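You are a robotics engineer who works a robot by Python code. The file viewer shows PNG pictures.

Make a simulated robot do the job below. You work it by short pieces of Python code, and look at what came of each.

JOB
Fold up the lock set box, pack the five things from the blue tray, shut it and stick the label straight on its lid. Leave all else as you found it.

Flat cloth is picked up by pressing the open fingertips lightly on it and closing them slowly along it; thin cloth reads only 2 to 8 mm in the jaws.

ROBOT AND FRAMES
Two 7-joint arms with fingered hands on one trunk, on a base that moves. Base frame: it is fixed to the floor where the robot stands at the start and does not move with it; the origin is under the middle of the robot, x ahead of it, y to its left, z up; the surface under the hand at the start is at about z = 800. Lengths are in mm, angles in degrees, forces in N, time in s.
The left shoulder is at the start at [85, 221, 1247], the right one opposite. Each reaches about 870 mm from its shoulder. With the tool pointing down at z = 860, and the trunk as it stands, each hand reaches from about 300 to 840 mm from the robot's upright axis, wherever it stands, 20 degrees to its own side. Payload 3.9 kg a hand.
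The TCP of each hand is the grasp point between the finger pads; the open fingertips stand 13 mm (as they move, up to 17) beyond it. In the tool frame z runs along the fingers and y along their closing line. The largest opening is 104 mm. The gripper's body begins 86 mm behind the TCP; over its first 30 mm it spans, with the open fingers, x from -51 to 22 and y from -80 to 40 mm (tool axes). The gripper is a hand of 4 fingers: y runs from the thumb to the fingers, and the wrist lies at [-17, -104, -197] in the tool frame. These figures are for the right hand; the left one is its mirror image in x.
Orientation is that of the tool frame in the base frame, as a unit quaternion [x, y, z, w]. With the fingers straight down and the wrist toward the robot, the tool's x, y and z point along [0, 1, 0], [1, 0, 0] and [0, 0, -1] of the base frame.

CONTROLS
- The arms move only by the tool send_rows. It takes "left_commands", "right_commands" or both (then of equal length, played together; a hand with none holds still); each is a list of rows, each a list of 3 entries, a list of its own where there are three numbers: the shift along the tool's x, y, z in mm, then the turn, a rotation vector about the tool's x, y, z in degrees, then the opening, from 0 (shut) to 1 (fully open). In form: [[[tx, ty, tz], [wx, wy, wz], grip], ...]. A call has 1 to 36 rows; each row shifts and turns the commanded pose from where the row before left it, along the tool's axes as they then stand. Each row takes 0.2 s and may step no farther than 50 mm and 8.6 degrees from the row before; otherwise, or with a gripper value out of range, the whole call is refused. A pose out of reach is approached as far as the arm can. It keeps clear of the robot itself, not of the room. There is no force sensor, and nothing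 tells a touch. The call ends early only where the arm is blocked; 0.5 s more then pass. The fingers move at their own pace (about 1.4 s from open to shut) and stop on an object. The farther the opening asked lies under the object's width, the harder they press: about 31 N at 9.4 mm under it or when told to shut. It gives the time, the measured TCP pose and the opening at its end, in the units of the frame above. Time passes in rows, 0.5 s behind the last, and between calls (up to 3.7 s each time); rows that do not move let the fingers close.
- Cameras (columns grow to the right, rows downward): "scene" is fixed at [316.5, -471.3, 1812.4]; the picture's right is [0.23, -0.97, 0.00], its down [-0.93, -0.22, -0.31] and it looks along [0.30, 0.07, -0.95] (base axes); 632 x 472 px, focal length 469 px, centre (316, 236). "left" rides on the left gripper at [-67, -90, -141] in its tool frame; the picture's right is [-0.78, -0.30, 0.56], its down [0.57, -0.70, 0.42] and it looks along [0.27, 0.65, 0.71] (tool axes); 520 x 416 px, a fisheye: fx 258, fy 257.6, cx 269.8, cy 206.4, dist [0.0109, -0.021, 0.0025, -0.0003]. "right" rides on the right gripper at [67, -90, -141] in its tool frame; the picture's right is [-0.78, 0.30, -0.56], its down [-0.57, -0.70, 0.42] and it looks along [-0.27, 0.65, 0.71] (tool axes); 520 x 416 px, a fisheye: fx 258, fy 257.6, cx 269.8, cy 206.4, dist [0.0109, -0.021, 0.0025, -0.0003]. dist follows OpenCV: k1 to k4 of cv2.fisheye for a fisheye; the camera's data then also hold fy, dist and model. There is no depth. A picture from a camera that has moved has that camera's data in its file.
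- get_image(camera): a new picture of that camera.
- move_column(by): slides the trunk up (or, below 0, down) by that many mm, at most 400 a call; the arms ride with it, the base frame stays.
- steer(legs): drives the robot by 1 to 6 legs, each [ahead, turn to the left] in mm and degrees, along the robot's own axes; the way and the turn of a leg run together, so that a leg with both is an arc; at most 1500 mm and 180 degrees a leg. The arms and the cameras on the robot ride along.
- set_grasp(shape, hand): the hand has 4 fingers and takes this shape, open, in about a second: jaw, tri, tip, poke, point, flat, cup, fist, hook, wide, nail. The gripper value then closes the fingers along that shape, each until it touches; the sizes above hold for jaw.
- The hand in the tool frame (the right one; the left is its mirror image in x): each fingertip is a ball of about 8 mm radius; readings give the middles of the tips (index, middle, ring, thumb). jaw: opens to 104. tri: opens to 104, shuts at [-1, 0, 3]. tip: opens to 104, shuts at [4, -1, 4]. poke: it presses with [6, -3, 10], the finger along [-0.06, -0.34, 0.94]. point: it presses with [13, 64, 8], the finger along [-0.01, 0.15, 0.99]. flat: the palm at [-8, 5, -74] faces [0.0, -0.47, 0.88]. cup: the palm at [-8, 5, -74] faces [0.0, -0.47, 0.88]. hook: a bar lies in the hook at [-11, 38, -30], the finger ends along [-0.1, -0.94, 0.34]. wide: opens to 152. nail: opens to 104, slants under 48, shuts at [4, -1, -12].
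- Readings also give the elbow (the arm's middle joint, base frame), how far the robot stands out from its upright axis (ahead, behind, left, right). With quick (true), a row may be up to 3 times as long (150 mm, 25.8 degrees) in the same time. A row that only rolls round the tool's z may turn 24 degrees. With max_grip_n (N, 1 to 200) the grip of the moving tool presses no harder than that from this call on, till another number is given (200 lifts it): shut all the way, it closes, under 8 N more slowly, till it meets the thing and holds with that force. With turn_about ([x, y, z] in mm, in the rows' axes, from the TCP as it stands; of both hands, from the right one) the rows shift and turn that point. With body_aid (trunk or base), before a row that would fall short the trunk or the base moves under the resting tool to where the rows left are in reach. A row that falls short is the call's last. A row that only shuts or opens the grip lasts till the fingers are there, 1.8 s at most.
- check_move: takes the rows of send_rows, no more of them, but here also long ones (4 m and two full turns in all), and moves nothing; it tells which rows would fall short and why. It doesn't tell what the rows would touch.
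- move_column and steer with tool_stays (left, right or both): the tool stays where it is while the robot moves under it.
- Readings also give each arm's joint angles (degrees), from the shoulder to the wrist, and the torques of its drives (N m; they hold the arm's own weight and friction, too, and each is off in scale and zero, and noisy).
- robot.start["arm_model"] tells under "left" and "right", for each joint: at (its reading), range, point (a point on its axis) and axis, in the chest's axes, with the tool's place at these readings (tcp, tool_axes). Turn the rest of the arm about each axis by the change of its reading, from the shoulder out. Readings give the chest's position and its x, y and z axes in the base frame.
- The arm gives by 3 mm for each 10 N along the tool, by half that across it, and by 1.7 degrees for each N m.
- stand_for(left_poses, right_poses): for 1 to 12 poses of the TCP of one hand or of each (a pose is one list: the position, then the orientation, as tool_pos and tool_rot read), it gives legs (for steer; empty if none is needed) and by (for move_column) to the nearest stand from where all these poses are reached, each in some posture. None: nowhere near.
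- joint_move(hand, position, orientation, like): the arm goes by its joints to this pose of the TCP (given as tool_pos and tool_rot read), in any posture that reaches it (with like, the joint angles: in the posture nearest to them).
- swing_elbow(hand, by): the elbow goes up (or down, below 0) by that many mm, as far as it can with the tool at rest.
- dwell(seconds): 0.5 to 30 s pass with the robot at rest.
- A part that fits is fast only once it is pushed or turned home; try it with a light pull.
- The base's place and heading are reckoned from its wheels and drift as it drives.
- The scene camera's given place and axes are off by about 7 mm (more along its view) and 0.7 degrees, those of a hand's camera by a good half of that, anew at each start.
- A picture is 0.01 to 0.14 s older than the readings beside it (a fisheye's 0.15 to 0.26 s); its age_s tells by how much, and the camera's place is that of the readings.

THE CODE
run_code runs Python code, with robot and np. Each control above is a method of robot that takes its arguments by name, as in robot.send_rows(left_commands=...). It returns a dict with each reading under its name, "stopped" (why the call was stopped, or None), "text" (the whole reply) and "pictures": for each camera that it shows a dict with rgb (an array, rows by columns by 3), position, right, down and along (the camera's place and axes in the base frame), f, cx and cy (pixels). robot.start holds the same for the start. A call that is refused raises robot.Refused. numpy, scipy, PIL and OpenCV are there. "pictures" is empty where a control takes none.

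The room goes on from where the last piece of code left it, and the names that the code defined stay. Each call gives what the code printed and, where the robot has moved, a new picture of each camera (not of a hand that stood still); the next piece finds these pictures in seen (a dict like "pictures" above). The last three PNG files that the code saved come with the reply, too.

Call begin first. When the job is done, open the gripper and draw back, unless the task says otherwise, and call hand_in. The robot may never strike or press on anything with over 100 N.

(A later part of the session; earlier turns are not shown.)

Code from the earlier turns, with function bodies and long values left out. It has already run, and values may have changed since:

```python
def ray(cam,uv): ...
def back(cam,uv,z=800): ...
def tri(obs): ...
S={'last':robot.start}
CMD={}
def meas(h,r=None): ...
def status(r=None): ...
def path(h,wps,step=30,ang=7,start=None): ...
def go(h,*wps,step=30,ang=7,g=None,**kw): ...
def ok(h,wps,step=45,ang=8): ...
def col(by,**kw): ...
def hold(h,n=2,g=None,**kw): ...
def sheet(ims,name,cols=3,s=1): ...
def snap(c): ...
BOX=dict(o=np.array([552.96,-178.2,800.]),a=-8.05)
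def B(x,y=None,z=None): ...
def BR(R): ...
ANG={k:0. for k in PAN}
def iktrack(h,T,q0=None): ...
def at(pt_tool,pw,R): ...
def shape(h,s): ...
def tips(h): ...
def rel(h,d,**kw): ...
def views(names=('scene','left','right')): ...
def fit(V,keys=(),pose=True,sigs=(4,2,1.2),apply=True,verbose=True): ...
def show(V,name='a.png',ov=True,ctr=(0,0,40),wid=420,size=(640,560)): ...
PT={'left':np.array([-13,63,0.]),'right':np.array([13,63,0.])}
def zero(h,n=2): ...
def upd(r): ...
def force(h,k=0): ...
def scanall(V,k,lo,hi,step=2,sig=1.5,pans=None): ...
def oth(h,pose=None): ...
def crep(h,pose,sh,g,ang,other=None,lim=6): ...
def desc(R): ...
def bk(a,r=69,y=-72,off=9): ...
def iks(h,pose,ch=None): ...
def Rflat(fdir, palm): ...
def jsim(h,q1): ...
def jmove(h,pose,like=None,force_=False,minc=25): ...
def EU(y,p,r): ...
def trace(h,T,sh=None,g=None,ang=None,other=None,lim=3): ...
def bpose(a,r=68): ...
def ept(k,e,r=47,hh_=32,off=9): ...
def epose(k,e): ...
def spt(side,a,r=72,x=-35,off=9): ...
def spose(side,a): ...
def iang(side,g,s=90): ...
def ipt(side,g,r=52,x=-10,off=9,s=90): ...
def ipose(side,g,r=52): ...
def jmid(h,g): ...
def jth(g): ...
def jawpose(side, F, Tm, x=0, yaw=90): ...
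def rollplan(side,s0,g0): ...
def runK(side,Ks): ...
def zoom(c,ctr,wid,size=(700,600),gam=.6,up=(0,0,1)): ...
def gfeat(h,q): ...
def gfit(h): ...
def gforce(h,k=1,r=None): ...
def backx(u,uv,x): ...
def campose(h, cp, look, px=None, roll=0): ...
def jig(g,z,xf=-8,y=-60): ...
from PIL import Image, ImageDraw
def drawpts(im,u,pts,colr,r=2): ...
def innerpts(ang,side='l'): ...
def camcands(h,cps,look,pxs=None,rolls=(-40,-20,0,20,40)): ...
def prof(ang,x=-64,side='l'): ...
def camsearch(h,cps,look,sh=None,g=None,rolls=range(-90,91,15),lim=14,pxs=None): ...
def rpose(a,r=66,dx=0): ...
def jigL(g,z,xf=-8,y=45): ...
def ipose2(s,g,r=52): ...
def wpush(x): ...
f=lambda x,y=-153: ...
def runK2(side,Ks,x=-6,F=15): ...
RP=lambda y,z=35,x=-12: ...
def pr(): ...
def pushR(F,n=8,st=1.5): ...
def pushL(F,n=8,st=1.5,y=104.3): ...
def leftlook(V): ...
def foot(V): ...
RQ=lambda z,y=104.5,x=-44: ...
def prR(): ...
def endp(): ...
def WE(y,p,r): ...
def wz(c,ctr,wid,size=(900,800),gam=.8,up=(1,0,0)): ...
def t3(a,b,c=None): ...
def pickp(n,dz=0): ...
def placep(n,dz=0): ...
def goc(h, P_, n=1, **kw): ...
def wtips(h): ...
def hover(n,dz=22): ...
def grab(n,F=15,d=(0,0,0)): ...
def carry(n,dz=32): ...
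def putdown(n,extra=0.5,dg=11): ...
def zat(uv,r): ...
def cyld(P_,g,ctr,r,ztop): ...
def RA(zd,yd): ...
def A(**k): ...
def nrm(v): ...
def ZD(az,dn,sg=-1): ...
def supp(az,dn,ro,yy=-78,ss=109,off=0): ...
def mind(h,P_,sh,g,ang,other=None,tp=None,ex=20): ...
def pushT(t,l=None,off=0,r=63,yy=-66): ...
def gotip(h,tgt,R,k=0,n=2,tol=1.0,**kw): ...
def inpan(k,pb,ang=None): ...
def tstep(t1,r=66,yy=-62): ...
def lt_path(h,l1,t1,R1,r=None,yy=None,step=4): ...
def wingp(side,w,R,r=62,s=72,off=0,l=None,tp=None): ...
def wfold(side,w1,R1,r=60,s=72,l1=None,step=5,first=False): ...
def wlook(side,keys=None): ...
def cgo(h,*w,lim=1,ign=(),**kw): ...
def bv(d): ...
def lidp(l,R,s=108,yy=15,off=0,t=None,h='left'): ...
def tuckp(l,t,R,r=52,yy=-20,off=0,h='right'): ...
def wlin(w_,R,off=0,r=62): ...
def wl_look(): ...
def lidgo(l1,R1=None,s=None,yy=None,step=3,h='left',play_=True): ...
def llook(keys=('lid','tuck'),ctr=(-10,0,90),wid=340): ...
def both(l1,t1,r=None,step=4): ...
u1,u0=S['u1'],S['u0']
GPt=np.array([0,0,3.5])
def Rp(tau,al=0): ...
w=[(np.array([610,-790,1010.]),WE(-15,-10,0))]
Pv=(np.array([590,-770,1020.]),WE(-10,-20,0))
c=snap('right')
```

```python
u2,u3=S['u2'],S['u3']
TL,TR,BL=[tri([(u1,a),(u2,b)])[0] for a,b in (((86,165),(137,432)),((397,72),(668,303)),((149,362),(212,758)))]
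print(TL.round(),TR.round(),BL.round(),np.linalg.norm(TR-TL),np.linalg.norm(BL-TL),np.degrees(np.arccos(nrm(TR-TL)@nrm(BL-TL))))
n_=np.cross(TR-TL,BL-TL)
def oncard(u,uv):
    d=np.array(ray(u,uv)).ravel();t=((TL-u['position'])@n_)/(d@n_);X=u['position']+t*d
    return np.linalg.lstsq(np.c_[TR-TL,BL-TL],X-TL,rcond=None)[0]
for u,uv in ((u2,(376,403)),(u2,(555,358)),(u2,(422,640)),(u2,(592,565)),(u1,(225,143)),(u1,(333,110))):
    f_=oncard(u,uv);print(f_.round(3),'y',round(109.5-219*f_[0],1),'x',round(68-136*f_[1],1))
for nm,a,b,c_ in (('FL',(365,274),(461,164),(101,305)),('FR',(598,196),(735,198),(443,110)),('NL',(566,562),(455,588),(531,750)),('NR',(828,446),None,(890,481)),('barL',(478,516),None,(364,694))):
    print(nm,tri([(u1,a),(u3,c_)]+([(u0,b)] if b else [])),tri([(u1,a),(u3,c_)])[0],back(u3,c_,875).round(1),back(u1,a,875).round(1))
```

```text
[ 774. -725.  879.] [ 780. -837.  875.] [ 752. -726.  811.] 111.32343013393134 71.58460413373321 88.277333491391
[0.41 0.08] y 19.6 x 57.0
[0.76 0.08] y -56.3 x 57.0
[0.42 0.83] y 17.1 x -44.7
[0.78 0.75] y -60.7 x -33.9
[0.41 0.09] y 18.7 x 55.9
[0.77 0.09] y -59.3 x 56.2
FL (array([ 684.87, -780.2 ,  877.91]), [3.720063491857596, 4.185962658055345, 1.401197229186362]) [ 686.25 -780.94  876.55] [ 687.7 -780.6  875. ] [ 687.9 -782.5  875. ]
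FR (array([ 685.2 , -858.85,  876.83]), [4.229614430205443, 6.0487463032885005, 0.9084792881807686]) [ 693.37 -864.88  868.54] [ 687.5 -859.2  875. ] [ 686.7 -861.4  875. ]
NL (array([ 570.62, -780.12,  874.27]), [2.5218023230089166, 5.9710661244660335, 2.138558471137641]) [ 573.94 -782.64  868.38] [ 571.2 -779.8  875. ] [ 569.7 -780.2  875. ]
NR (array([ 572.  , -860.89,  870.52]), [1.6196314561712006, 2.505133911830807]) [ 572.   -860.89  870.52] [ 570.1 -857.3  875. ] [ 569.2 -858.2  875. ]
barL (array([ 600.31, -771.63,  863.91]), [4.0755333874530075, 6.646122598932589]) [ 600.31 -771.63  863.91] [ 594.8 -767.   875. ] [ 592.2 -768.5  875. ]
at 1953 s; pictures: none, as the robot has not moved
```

```python
for i in range(4): upd(robot.dwell(seconds=30))
rel('left',[0,0,14],step=3,verbose=False);rel('left',[0,10,30],verbose=False);upd(robot.dwell(seconds=3))
V=views();scanall(V,'lid',78,96,1,pans=['lid']);fit(V,keys=('lid','f'),sigs=(2,1.2));show(V,'a.png',ctr=(0,0,70),wid=300,ov=False)
```

```text
scan lid [(0.86, 92), (0.86, 93), (0.85, 91), (0.85, 94)]
fit [ 453.35 -184.95  800.  ] 13.15 {'lid': 92.0, 'f': 88.7} score 0.86
at 2078 s; pictures: scene, left, a.png
```

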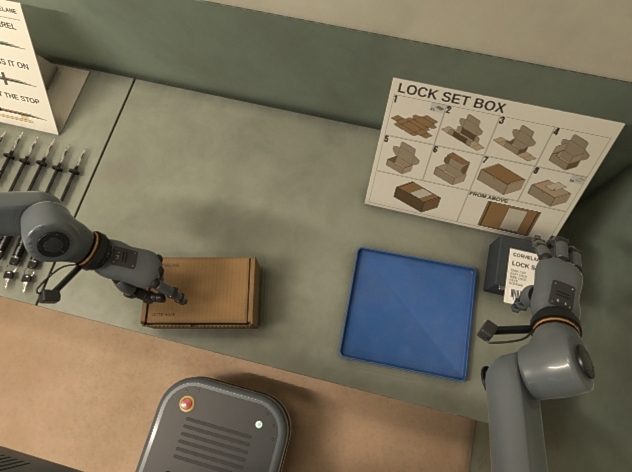

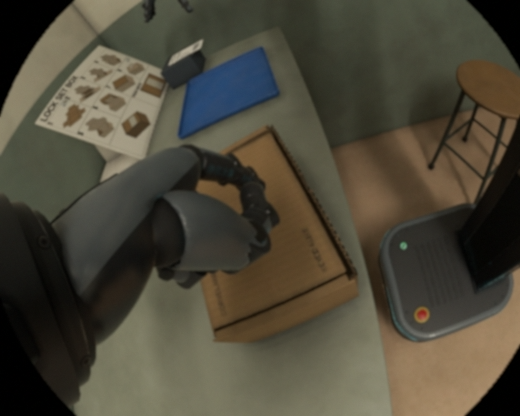

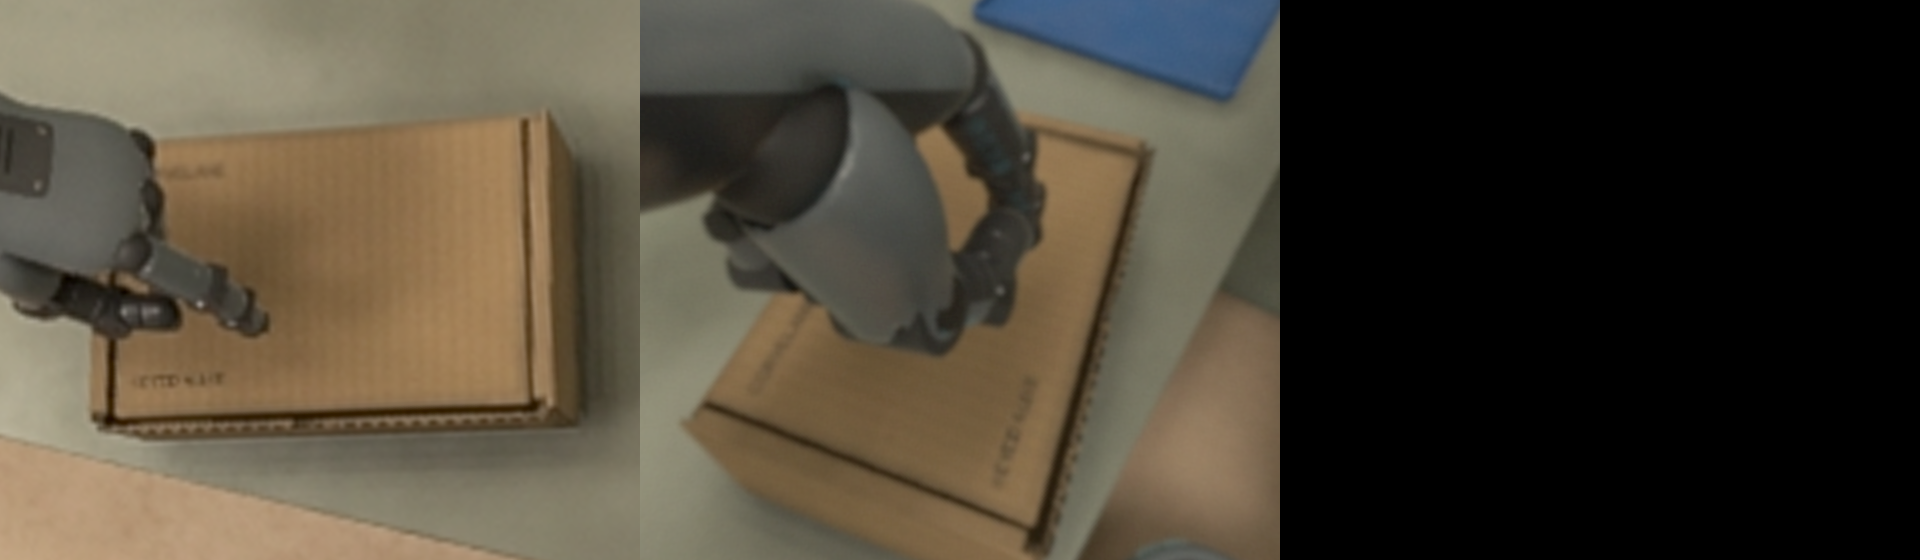

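```python
Rf=EU(-70,-10,20)
Pf=at(PT['left'],B(-88,25,62),Rf);print(iks('left',Pf)[:1],mind('left',Pf,'point',1,ANG,None,PT['left']))
w=[at(PT['left'],B(-90,25,125),Rf),Pf];print(iktrack('left',path('left',w))[:3])
cgo('left',*w);print(gotip('left',[-85,25,62],Rf))
rel('left',[32,0,0],step=3,verbose=False);hold('left',1,verbose=False);print(tips('left')[0].round(1))
rel('left',[-12,0,0],step=6,verbose=False);rel('left',[0,0,60],verbose=False)
BOX['o']=BOX['o']+bv([24,0,0]);BOX['a']-=5
cgo('left',at(PT['left'],B(-30,150,170),EU(-85,-10,0)))
V=views();fit(V,keys=(),sigs=(6,4,2,1.2));fit(V,keys=('lid','f','b'),sigs=(2,1.2));show(V,'a.png',ctr=(0,0,70),wid=300)
```

```text
[(24, [-18, 49, -62, 120, -43, -32, 39], [53.0, 244.0, 1135.0])] (13.6, 'f', 'ring')
(np.float64(9.2), 1, [-41, 24, -24, 121, -150, 26, 123])
[-0.3 -1.6 -0.3]
[-52.6  23.9  63.8]
fit [ 475.92 -182.59  800.  ] 8.09 {} score 0.86
fit [ 477.22 -182.44  800.  ] 8.21 {'lid': 90.8, 'f': 92.0, 'b': 90.3} score 0.88
at 2092 s; pictures: scene, left, a.png
```

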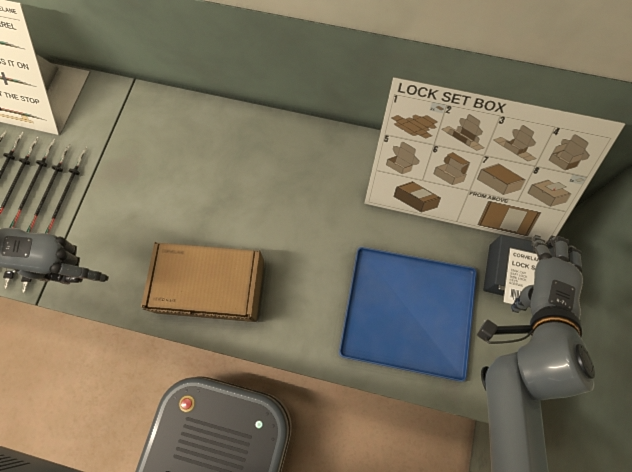

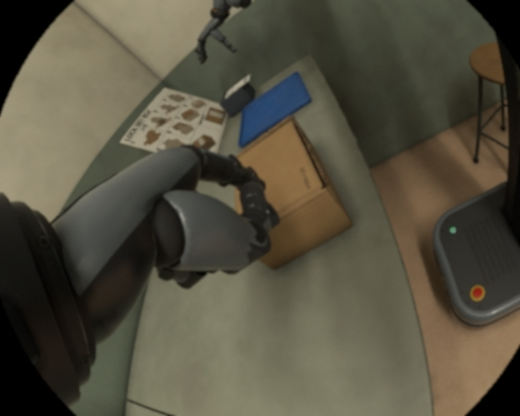

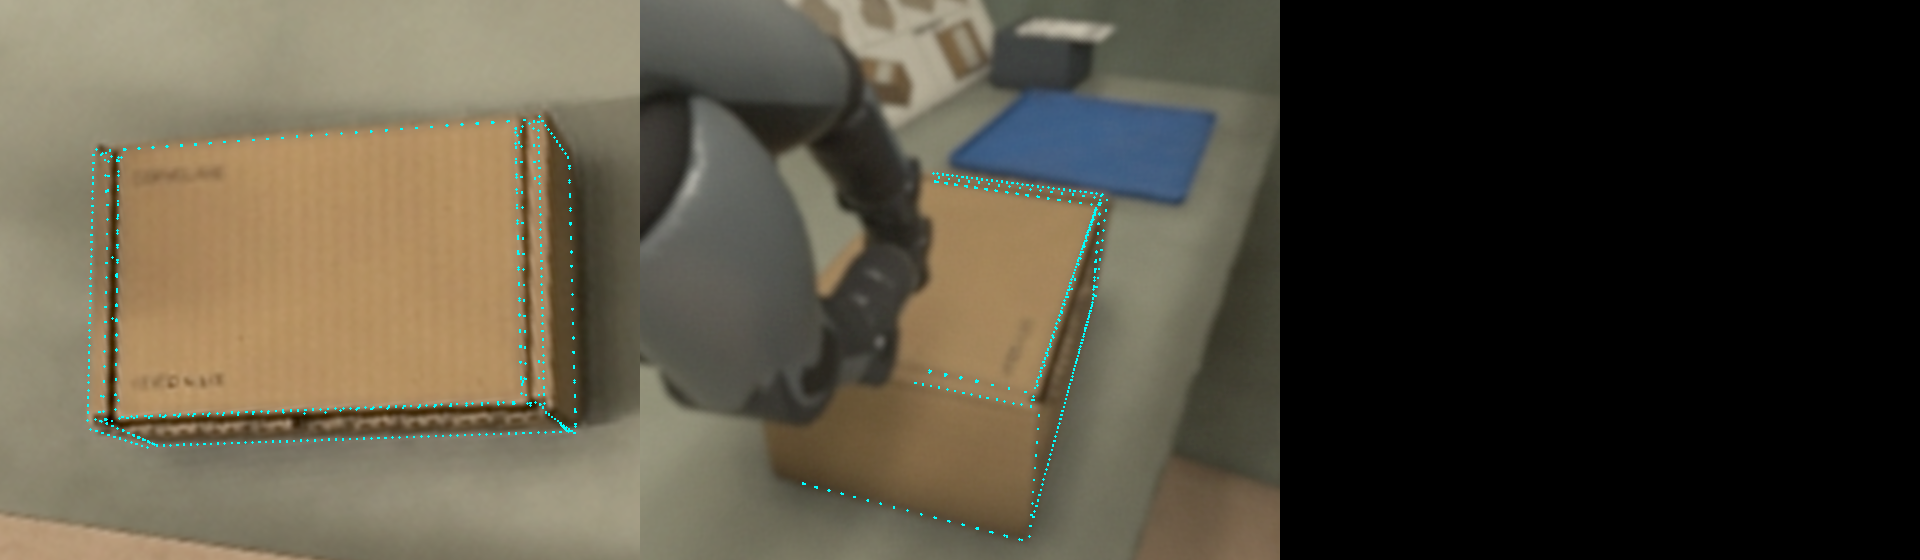

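```python
ANG.update(f=87,b=89,lid=91.5);BOX['o']=np.array([476.,-182.5,800])
col(-70,tool_stays='both')
shape('right','tri');hold('right',1,g=.32,max_grip_n=20,verbose=False)
RP=Rp(32);PIN=np.array([581.,-819.7,879.])
w=[at(GPt,PIN+[-35,10,90],Rp(45)),at(GPt,PIN+[-50,0,2],RP)]
T=path('right',w);print(trace('right',T),iktrack('right',T))
cgo('right',*w);print(goc('right',at(GPt,PIN+[-45,0,0],RP)));print(S['last']['right_joint angles'],S['last']['right_elbow'],wtips('right').round(1))
upd(robot.dwell(seconds=.5));c=snap('right');S['c3']=c
Image.fromarray(wz(c,np.array([580,-810,875.]),170,size=(1000,800),up=(0,0,1))).save('a.png');S['u4']=S['z']
```

```text
left p [422.4  28.5 958.9] err [-1.88  0.39 -0.16] aerr [-0.28 -0.03  0.11] gap 0.0 q [8, 102, -46, 122, -32, 32, 82]
right p [ 590.2 -770.5 1019.8] err [ 0.2 -0.5 -0.2] aerr [-0.16 -0.02  0.16] gap 101.4 q [-20, 95, -8, 97, 36, -10, 61]
t 2093.4 stopped None
{} (np.float64(0.0), 40, [-8, 50, -8, 53, 20, 50, 34], array([  94., -620., 1072.]))
[-0.3  1.2 -1.9]
[-7.0, 50.2, -10.8, 52.4, 22.5, 50.4, 32.9] [99.7, -622.1, 1076.5] [[ 549.2 -809.2  897.1]
 [ 549.9 -830.   898.4]
 [ 483.6 -847.4  901.8]
 [ 520.9 -818.5  855. ]]
at 2101 s; pictures: scene, right, a.png
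```

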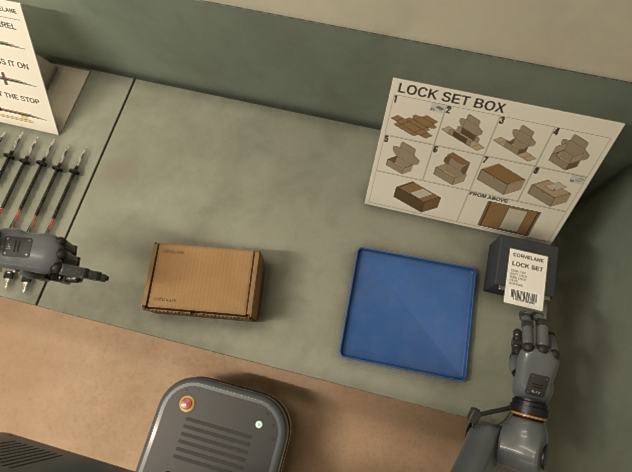

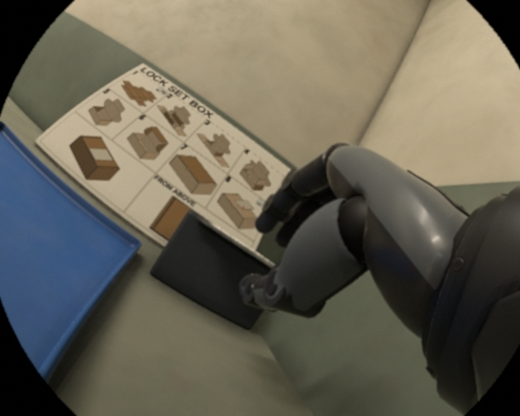

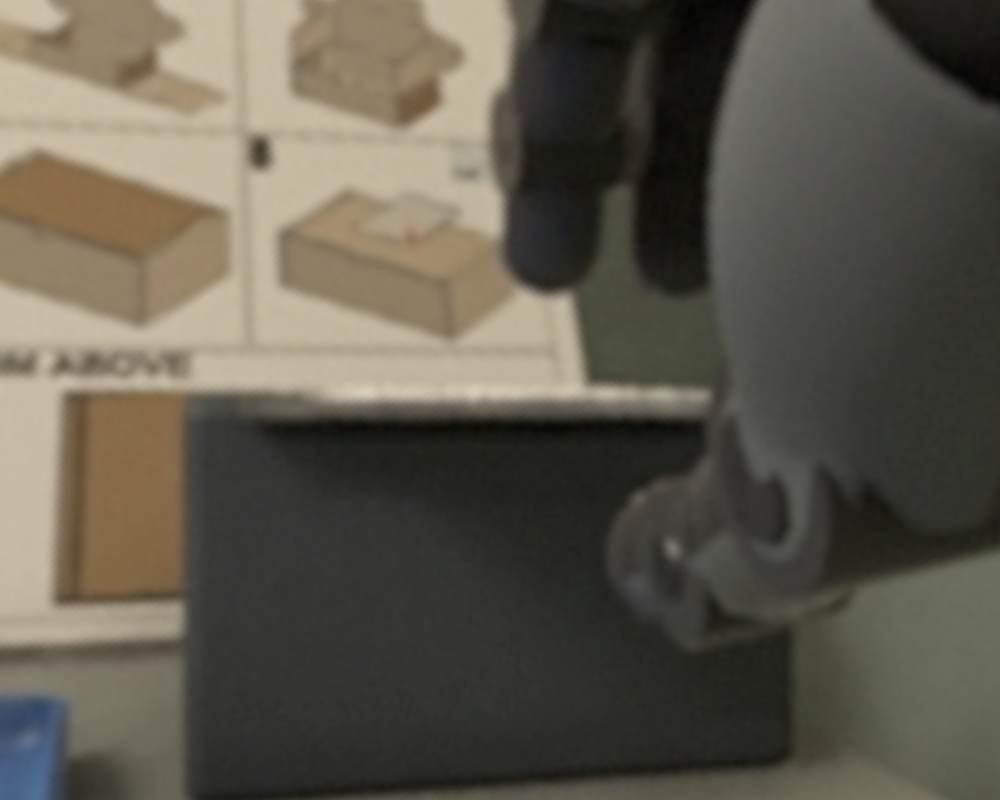

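```python
u4=S['u4'];print(c['position'].round(1),tri([(u4,(345,394)),(u3,(531,750)),(u1,(566,562))]))
PIN=np.array([583.,-819.7,878.])
P_=at(GPt,PIN,RP);go('right',(P_[0]+S['off'],RP),step=8,verbose=False);hold('right',1,verbose=False)
e=meas('right')[0]-P_[0];print(e.round(1))
if np.linalg.norm(e)>1.2: go('right',CMD['right'][0]-e,verbose=False);hold('right',1,verbose=False);print((meas('right')[0]-P_[0]).round(1))
print(wtips('right').round(1))
c=snap('right');Image.fromarray(wz(c,np.array([585,-815,875.]),140,size=(1000,800),up=(0,0,1))).save('a.png')
c0=snap('scene');Image.fromarray(wz(c0,np.array([600,-820,880.]),200,size=(900,800),up=(1,0,0))).save('b.png')
```

```text
[ 361.5 -755.1  879.9] (array([ 570.26, -780.7 ,  875.63]), [11.22409664409039, 9.22673448352773, 4.03469516265602])
[ 0.2  1.8 -2.1]
[-0.2 -0.5  1.3]
[[ 596.3 -810.9  899.3]
 [ 597.  -831.7  900.6]
 [ 530.7 -849.1  904. ]
 [ 568.  -820.2  857.2]]
at 2103 s; pictures: scene, right, a.png, b.png
```

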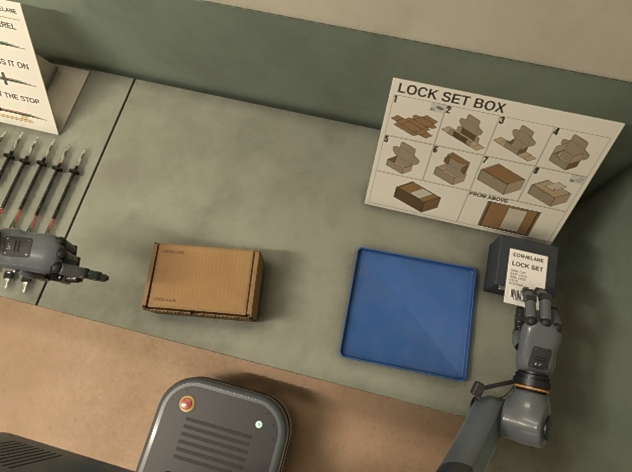

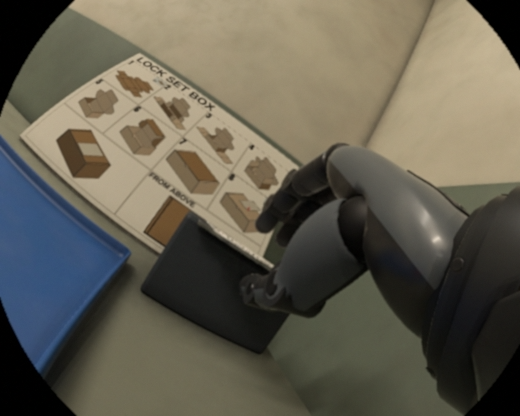

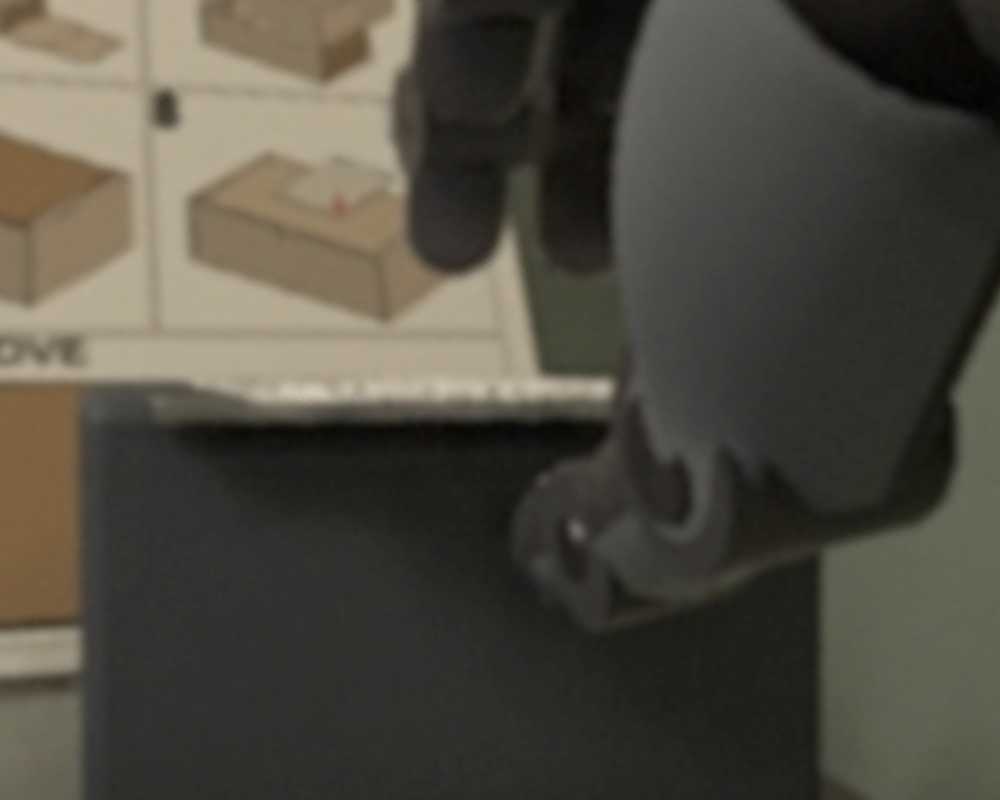

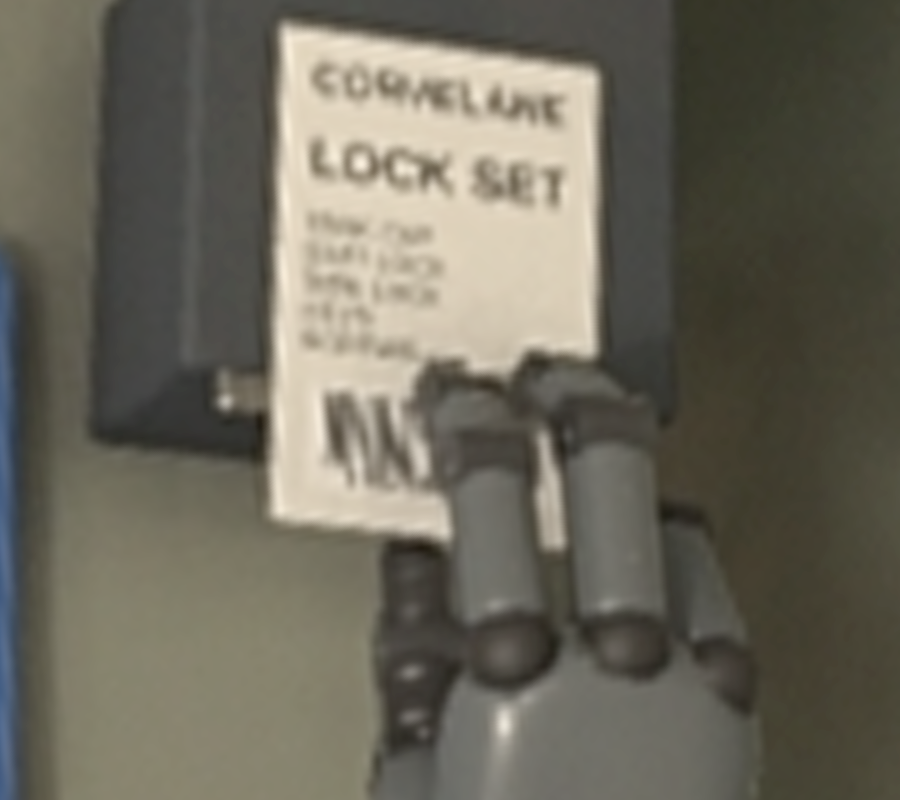

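```python
go('right',CMD['right'][0]+[2,0,-.5],verbose=False)
for g in (.2,.1):
    hold('right',1,g=g,max_grip_n=15,verbose=False);hold('right',1,verbose=False);print(wtips('right')[[0,1,3]].round(1).tolist())
hold('right',1,g=0,verbose=False);hold('right',3,verbose=False);print(wtips('right')[[0,1,3]].round(1).tolist(),S['last']['right_fingertips'],S['last']['right_finger_gap'])
def lablook(ctr=None,w1=150,w2=200):
    ctr=meas('right')[0]+[35,0,-5] if ctr is None else np.array(ctr,float)
    c=snap('right');c0=snap('scene');a=wz(c,ctr,w1,size=(900,760),up=(0,0,1));S['ur']=S['z'];b=wz(c0,ctr,w2,size=(900,760),up=(1,0,0));S['us']=S['z'];sheet([Image.fromarray(a),Image.fromarray(b)],'a.png',2)
lablook()
```

```text
[[594.1, -810.9, 894.3], [594.4, -829.9, 894.8], [573.7, -819.2, 863.3]]
[[591.3, -810.5, 889.7], [591.3, -829.7, 889.8], [577.8, -819.2, 868.4]]
[[589.5, -812.5, 888.4], [590.3, -830.3, 889.7], [580.1, -820.0, 877.9]] [[6.9, 6.7, 4.1], [-10.9, 8.3, 4.1], [-29.4, -5.5, -63.9], [-0.6, -7.1, 1.6]] 1.7
at 2109 s; pictures: scene, right, a.png
```

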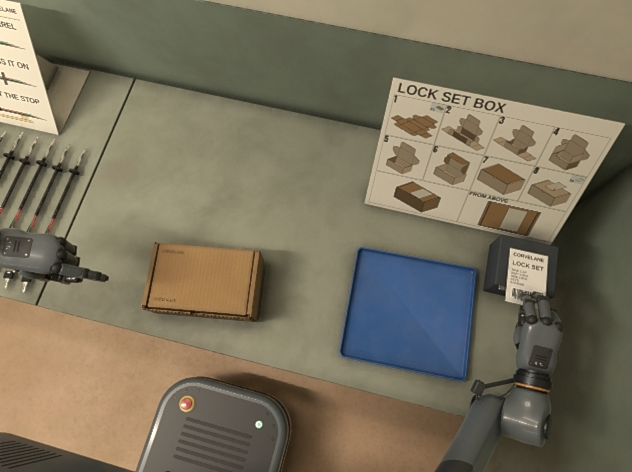

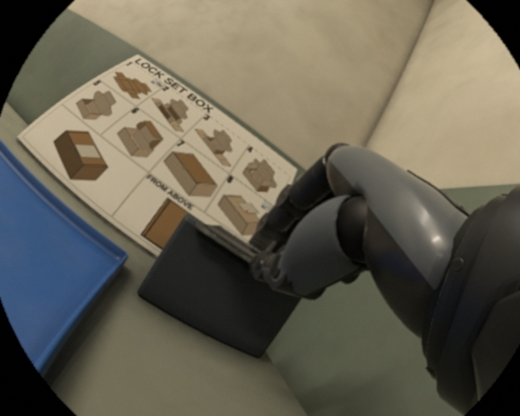

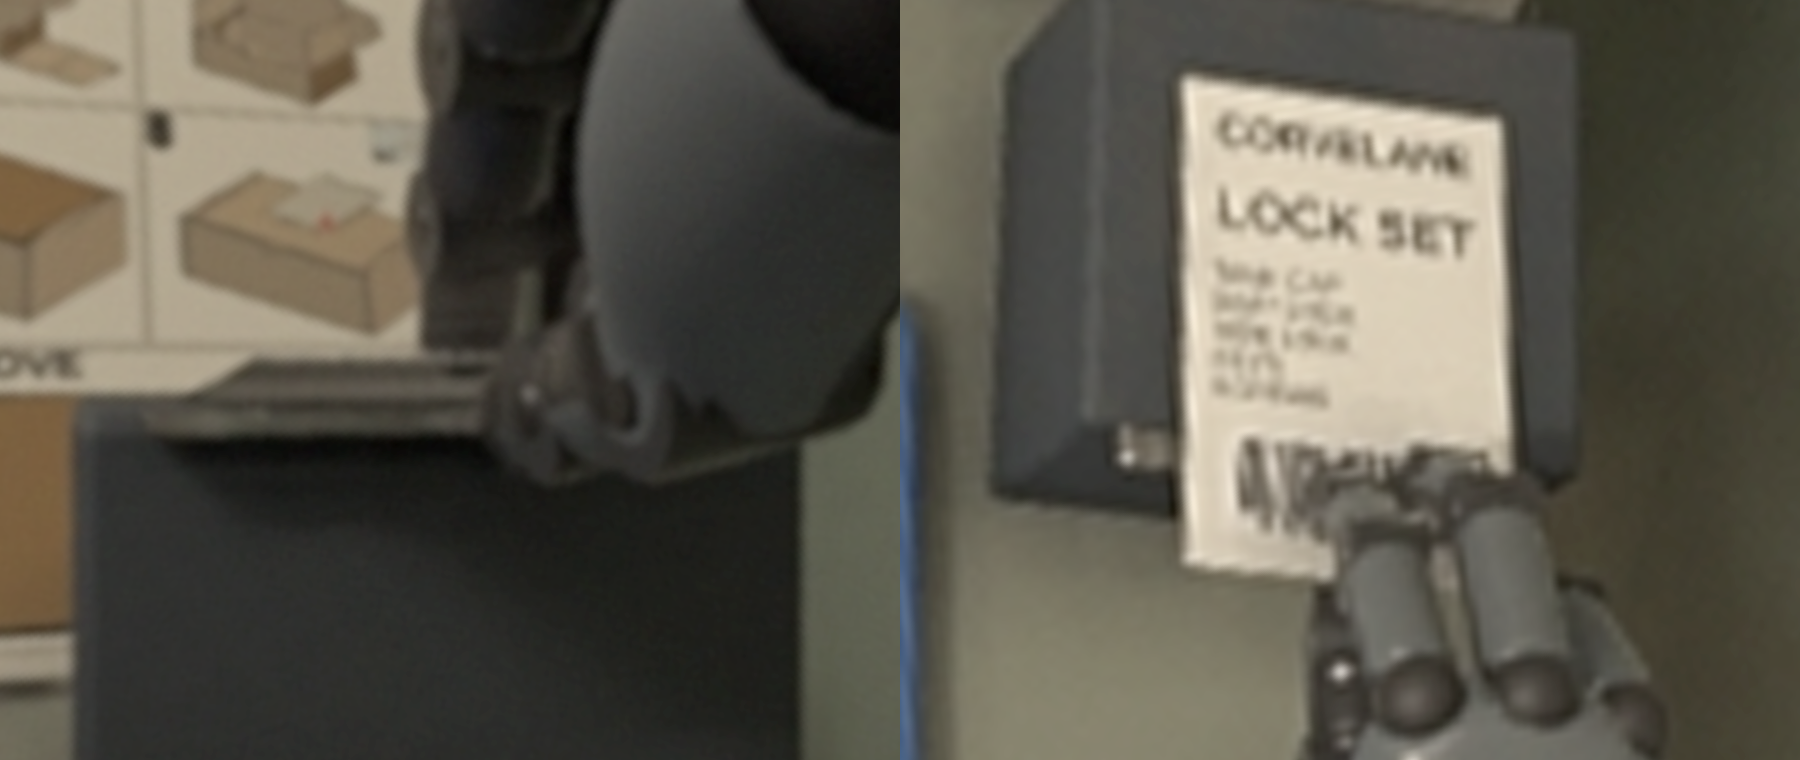

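```python
zero('right',2)
for i in range(4):
    go('right',CMD['right'][0]+[1,0,5],verbose=False);print(force('right',1).round(1),wtips('right')[[0,3]].round(1).tolist(),S['last']['right_finger_gap'])
hold('right',1,verbose=False);lablook()
```

```text
[ 0.2 -0.6 -0.5] [[589.8, -812.9, 889.9], [580.9, -819.5, 879.3]] 1.4
[-0.6  0.1 -1.6] [[590.8, -814.1, 894.3], [582.1, -822.0, 884.0]] 1.2
[-0.9  0.4 -2.8] [[591.1, -812.5, 901.2], [582.3, -820.4, 890.9]] 1.3
[-0.1  0.1 -3.8] [[590.5, -811.5, 903.1], [581.6, -818.1, 891.8]] 1.3
at 2113 s; pictures: scene, right, a.png
```

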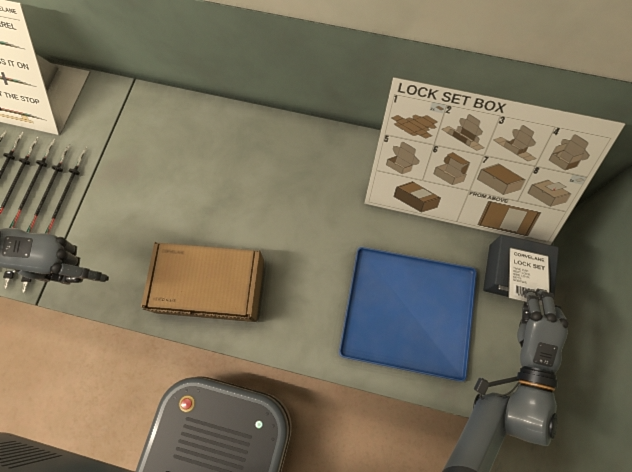

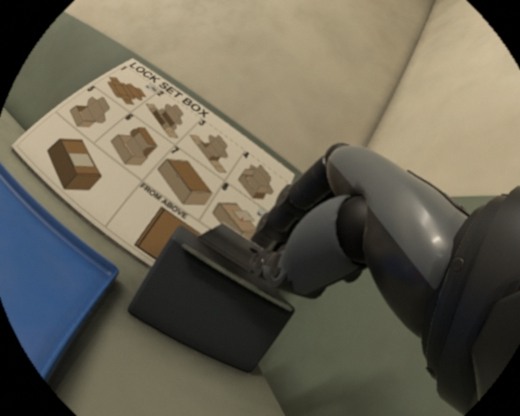

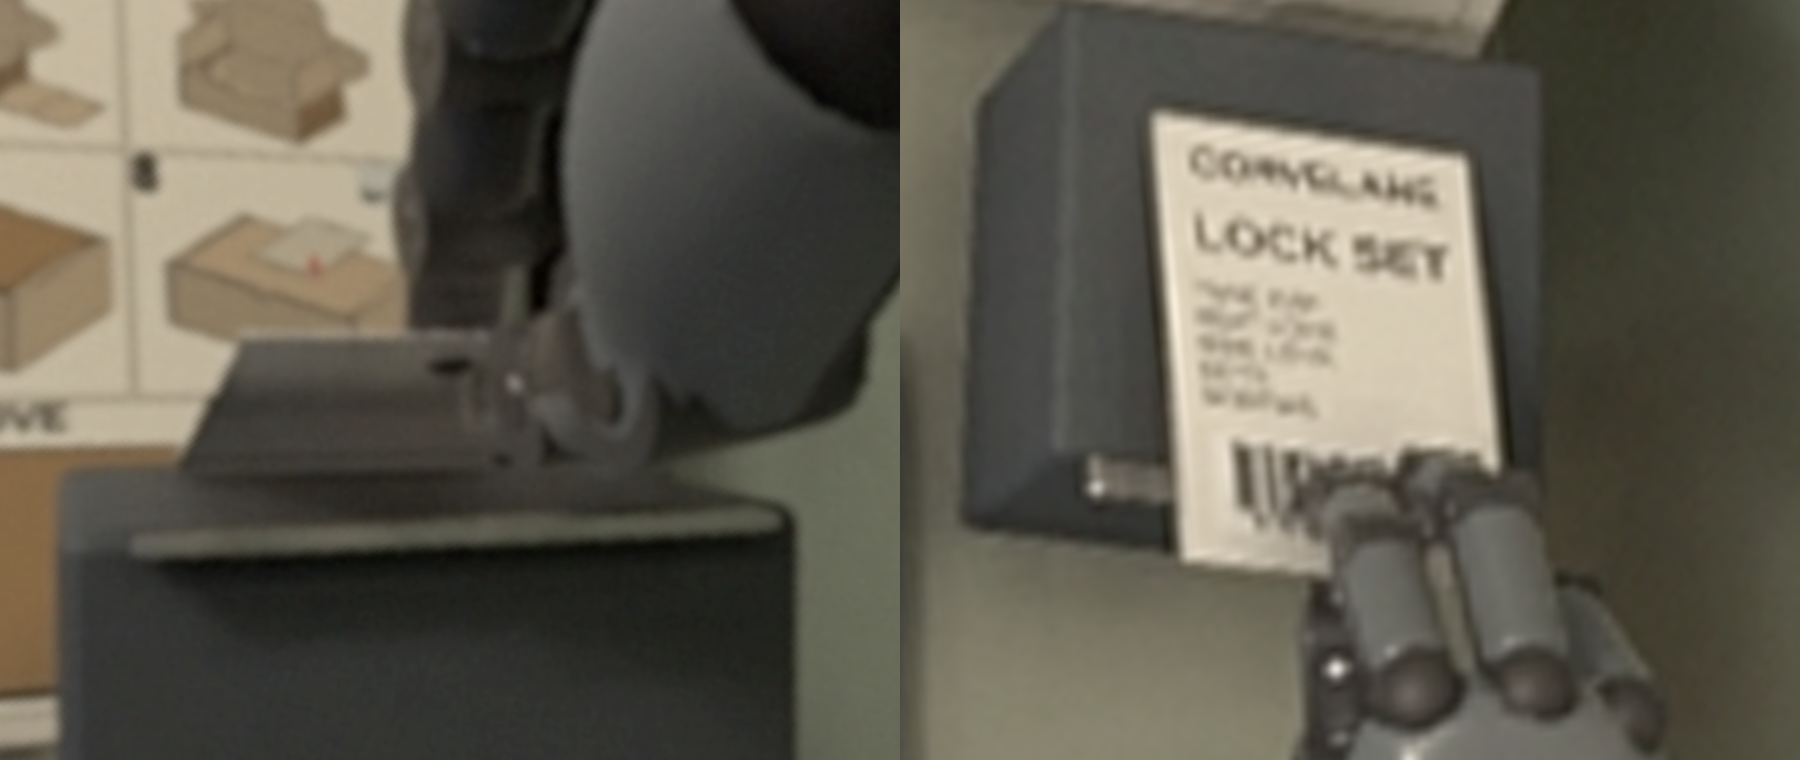

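```python
for i in range(5):
    go('right',CMD['right'][0]+[1.5,0,9],verbose=False);print(force('right',1).round(1),wtips('right')[[0,3]].round(1).tolist(),S['last']['right_finger_gap'])
hold('right',2,verbose=False);lablook(meas('right')[0]+[40,0,-30],170,200)
```

```text
[-0.5  0.3 -3.5] [[593.2, -811.9, 913.5], [585.3, -818.7, 903.2]] 1.3
[-0.8  0.3 -3.8] [[594.9, -812.1, 924.1], [586.6, -818.8, 914.3]] 1.1
[-1.   0.3 -4.2] [[594.9, -813.0, 933.0], [586.6, -819.7, 923.2]] 1.1
[-0.6  0.1 -4.3] [[596.2, -812.2, 941.6], [587.9, -818.9, 931.8]] 1.1
[-0.6  0.3 -4.7] [[599.0, -812.1, 950.0], [590.2, -820.0, 939.9]] 1.3
at 2116 s; pictures: scene, right, a.png
```

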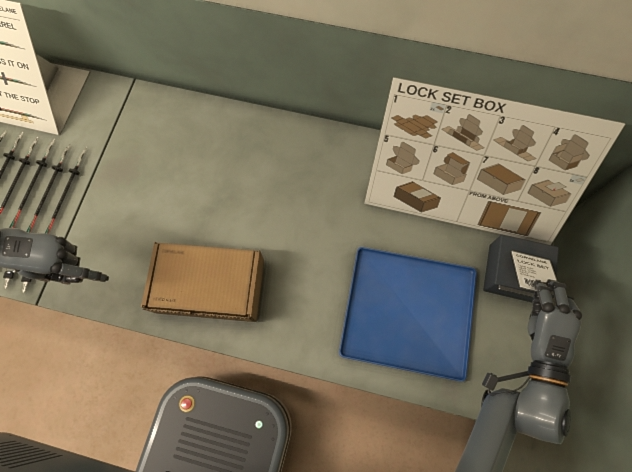

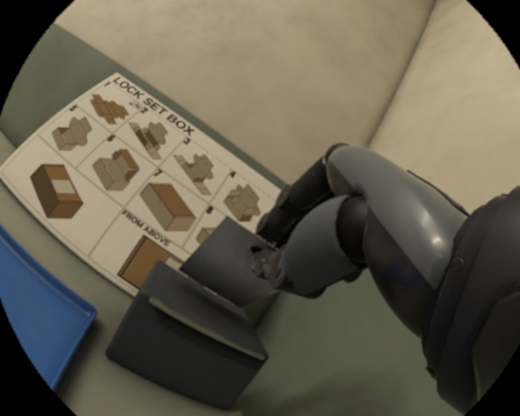

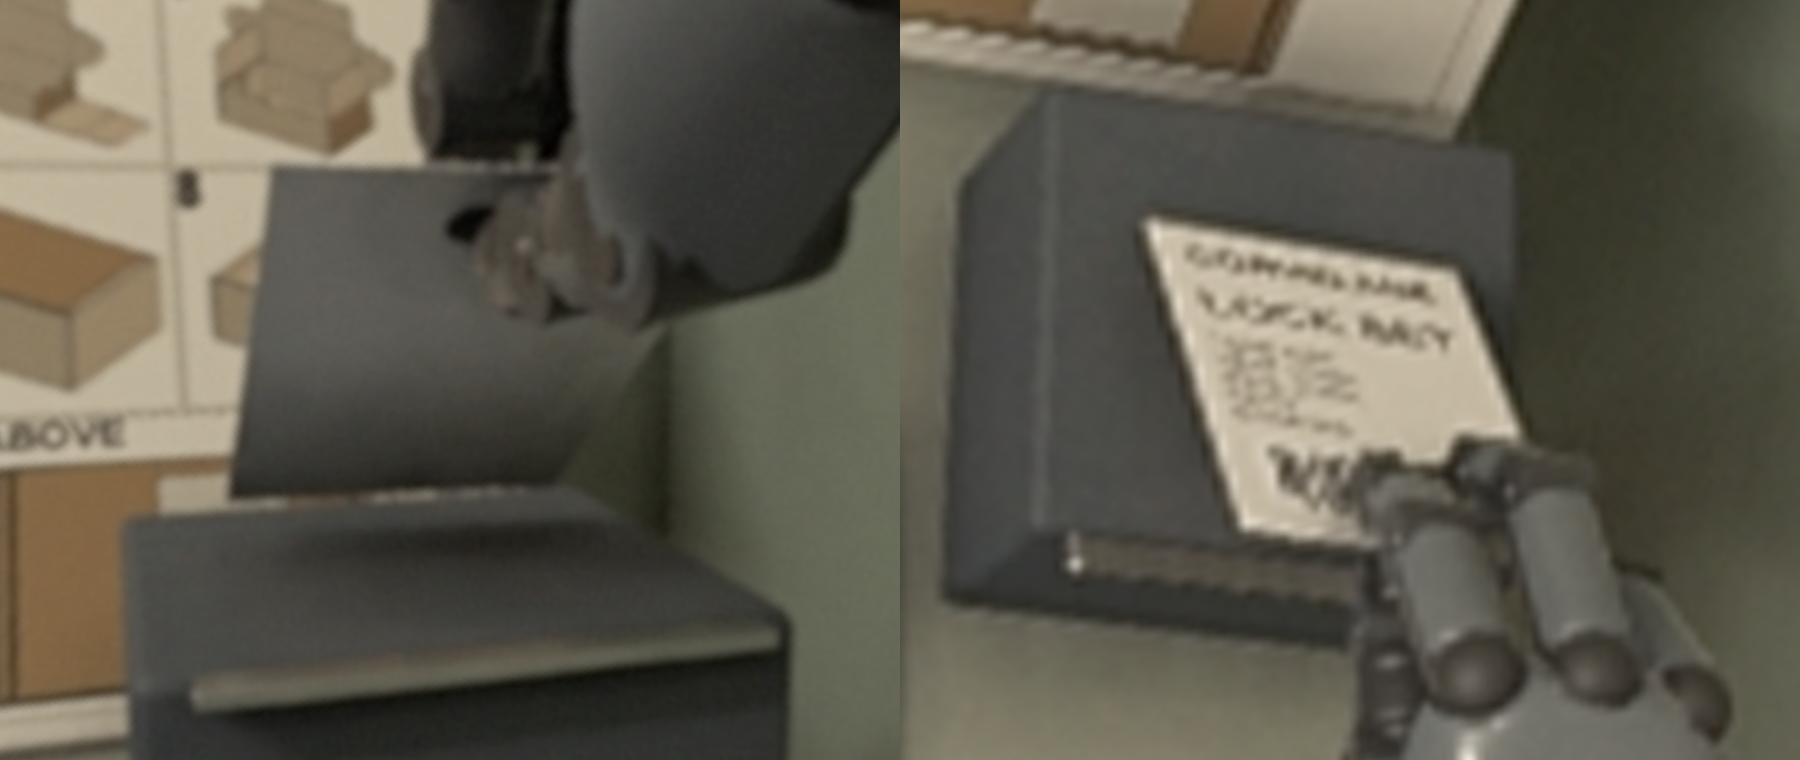

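```python
RB=BR(Rp(28))
w=[(CMD['right'][0]+[-15,0,40],RP),at(GPt,np.array([500,-560,1000.]),Rp(30)),at(GPt,B(-42,-20,185),RB)]
T=path('right',w);print(trace('right',T),iktrack('right',T),ok('right',w).split('\n')[0])
T2=path('right',[at(GPt,B(-42,-20,110),BR(Rp(20)))],start=w[-1]);print(iktrack('right',T+T2))
cgo('right',*w,step=20,ang=4);hold('right',3,verbose=False);status()
V=views();show(V,'a.png',ctr=(0,-20,120),wid=300,ov=False)
```

```text
{} (np.float64(0.0), 7, [-59, -8, -47, 124, -16, 20, -19], array([-111., -300., 1090.])) every row is in reach
(np.float64(0.0), 7, [-44, -1, -41, 106, 3, 39, -27], array([ -76., -353., 1039.]))
left p [422.7  31.1 959.1] err [-1.58  2.99  0.04] aerr [-0.28 -0.03  0.11] gap 0.0 q [8, 102, -46, 122, -31, 32, 82]
right p [ 434.5 -207.9  984. ] err [ 0.27  0.84 -2.64] aerr [-0.1   0.02  0.15] gap 1.3 q [-46, 10, -48, 136, 51, 18, -75]
t 2125.0 stopped None
at 2125 s; pictures: scene, right, a.png
```

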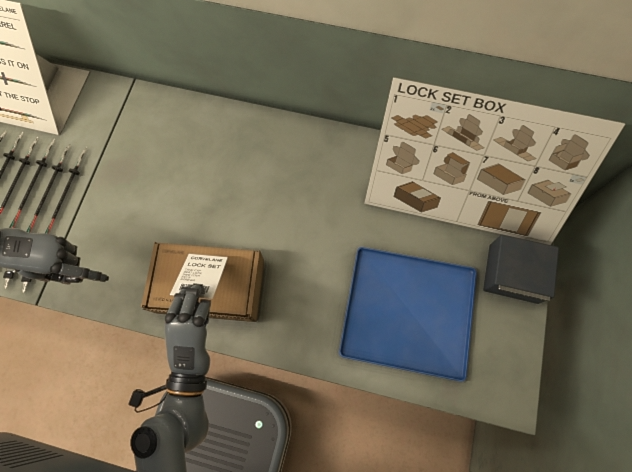

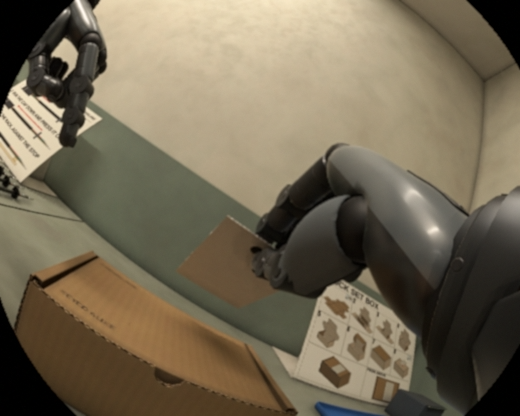

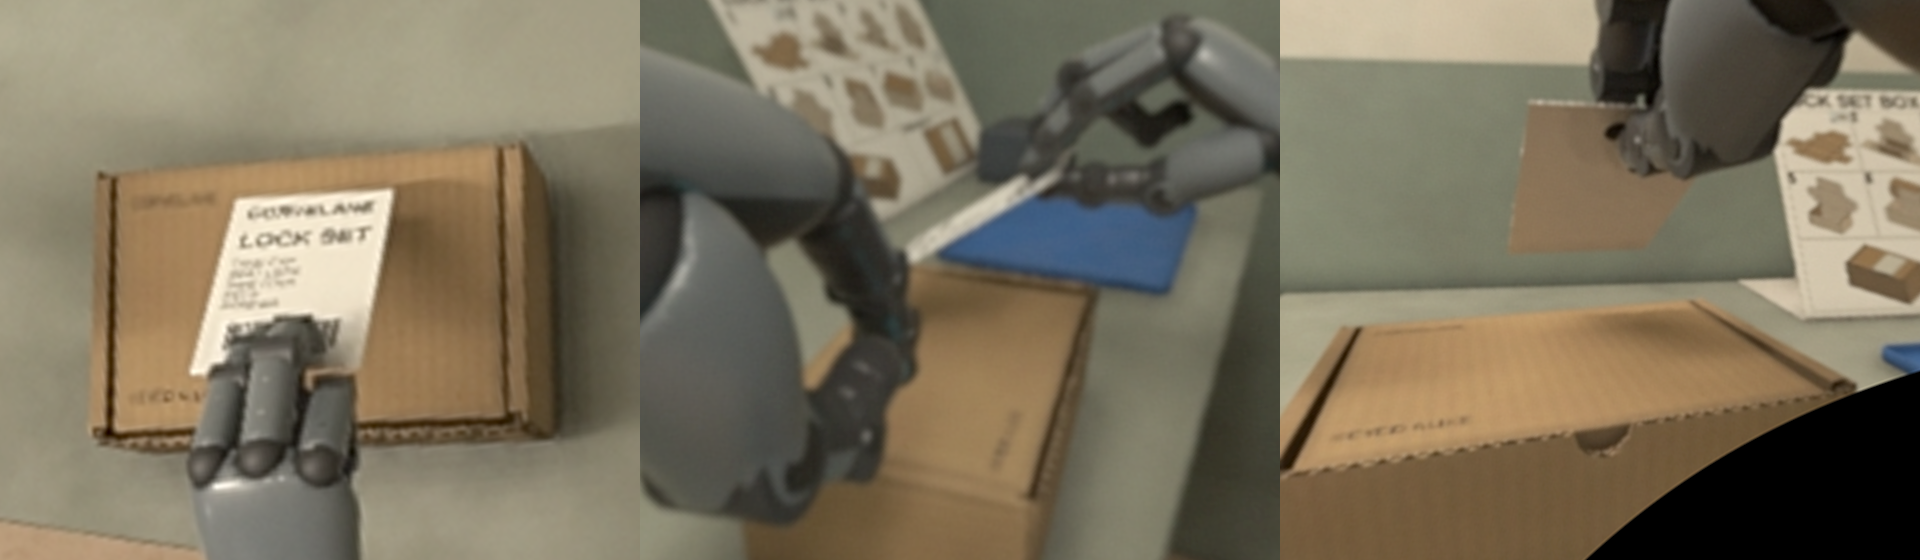

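```python
RLp=EU(-88,0,-12)
cgo('left',at(PT['left'],B(40,140,175),RLp),at(PT['left'],B(105,45,140),RLp))
RB=BR(Rp(24));print(goc('right',at(GPt,B(-40,-20,162),RB),step=10,ang=2));upd(robot.dwell(seconds=1))
V=views();S['V']=V;fit(V,keys=('lid','f','b'),sigs=(2,1.2))
US=[];ims=[]
for c,up in zip(V,(bv([1,0,0]),(0,0,1),(0,0,1))):
    im=zoom(c,(5,-10,110),240,size=(900,760),gam=.8,up=up);US.append(S['z']);ims.append(Image.fromarray(im))
ims[0].save('a.png');ims[1].save('b.png');ims[2].save('c.png')
```

```text
[-0.2  0.1  0.2]
fit [ 476.55 -182.4   800.  ] 8.19 {'lid': 91.6, 'f': 89.2, 'b': 89.0} score 0.8
at 2130 s; pictures: scene, right, left, a.png, b.png, c.png
```

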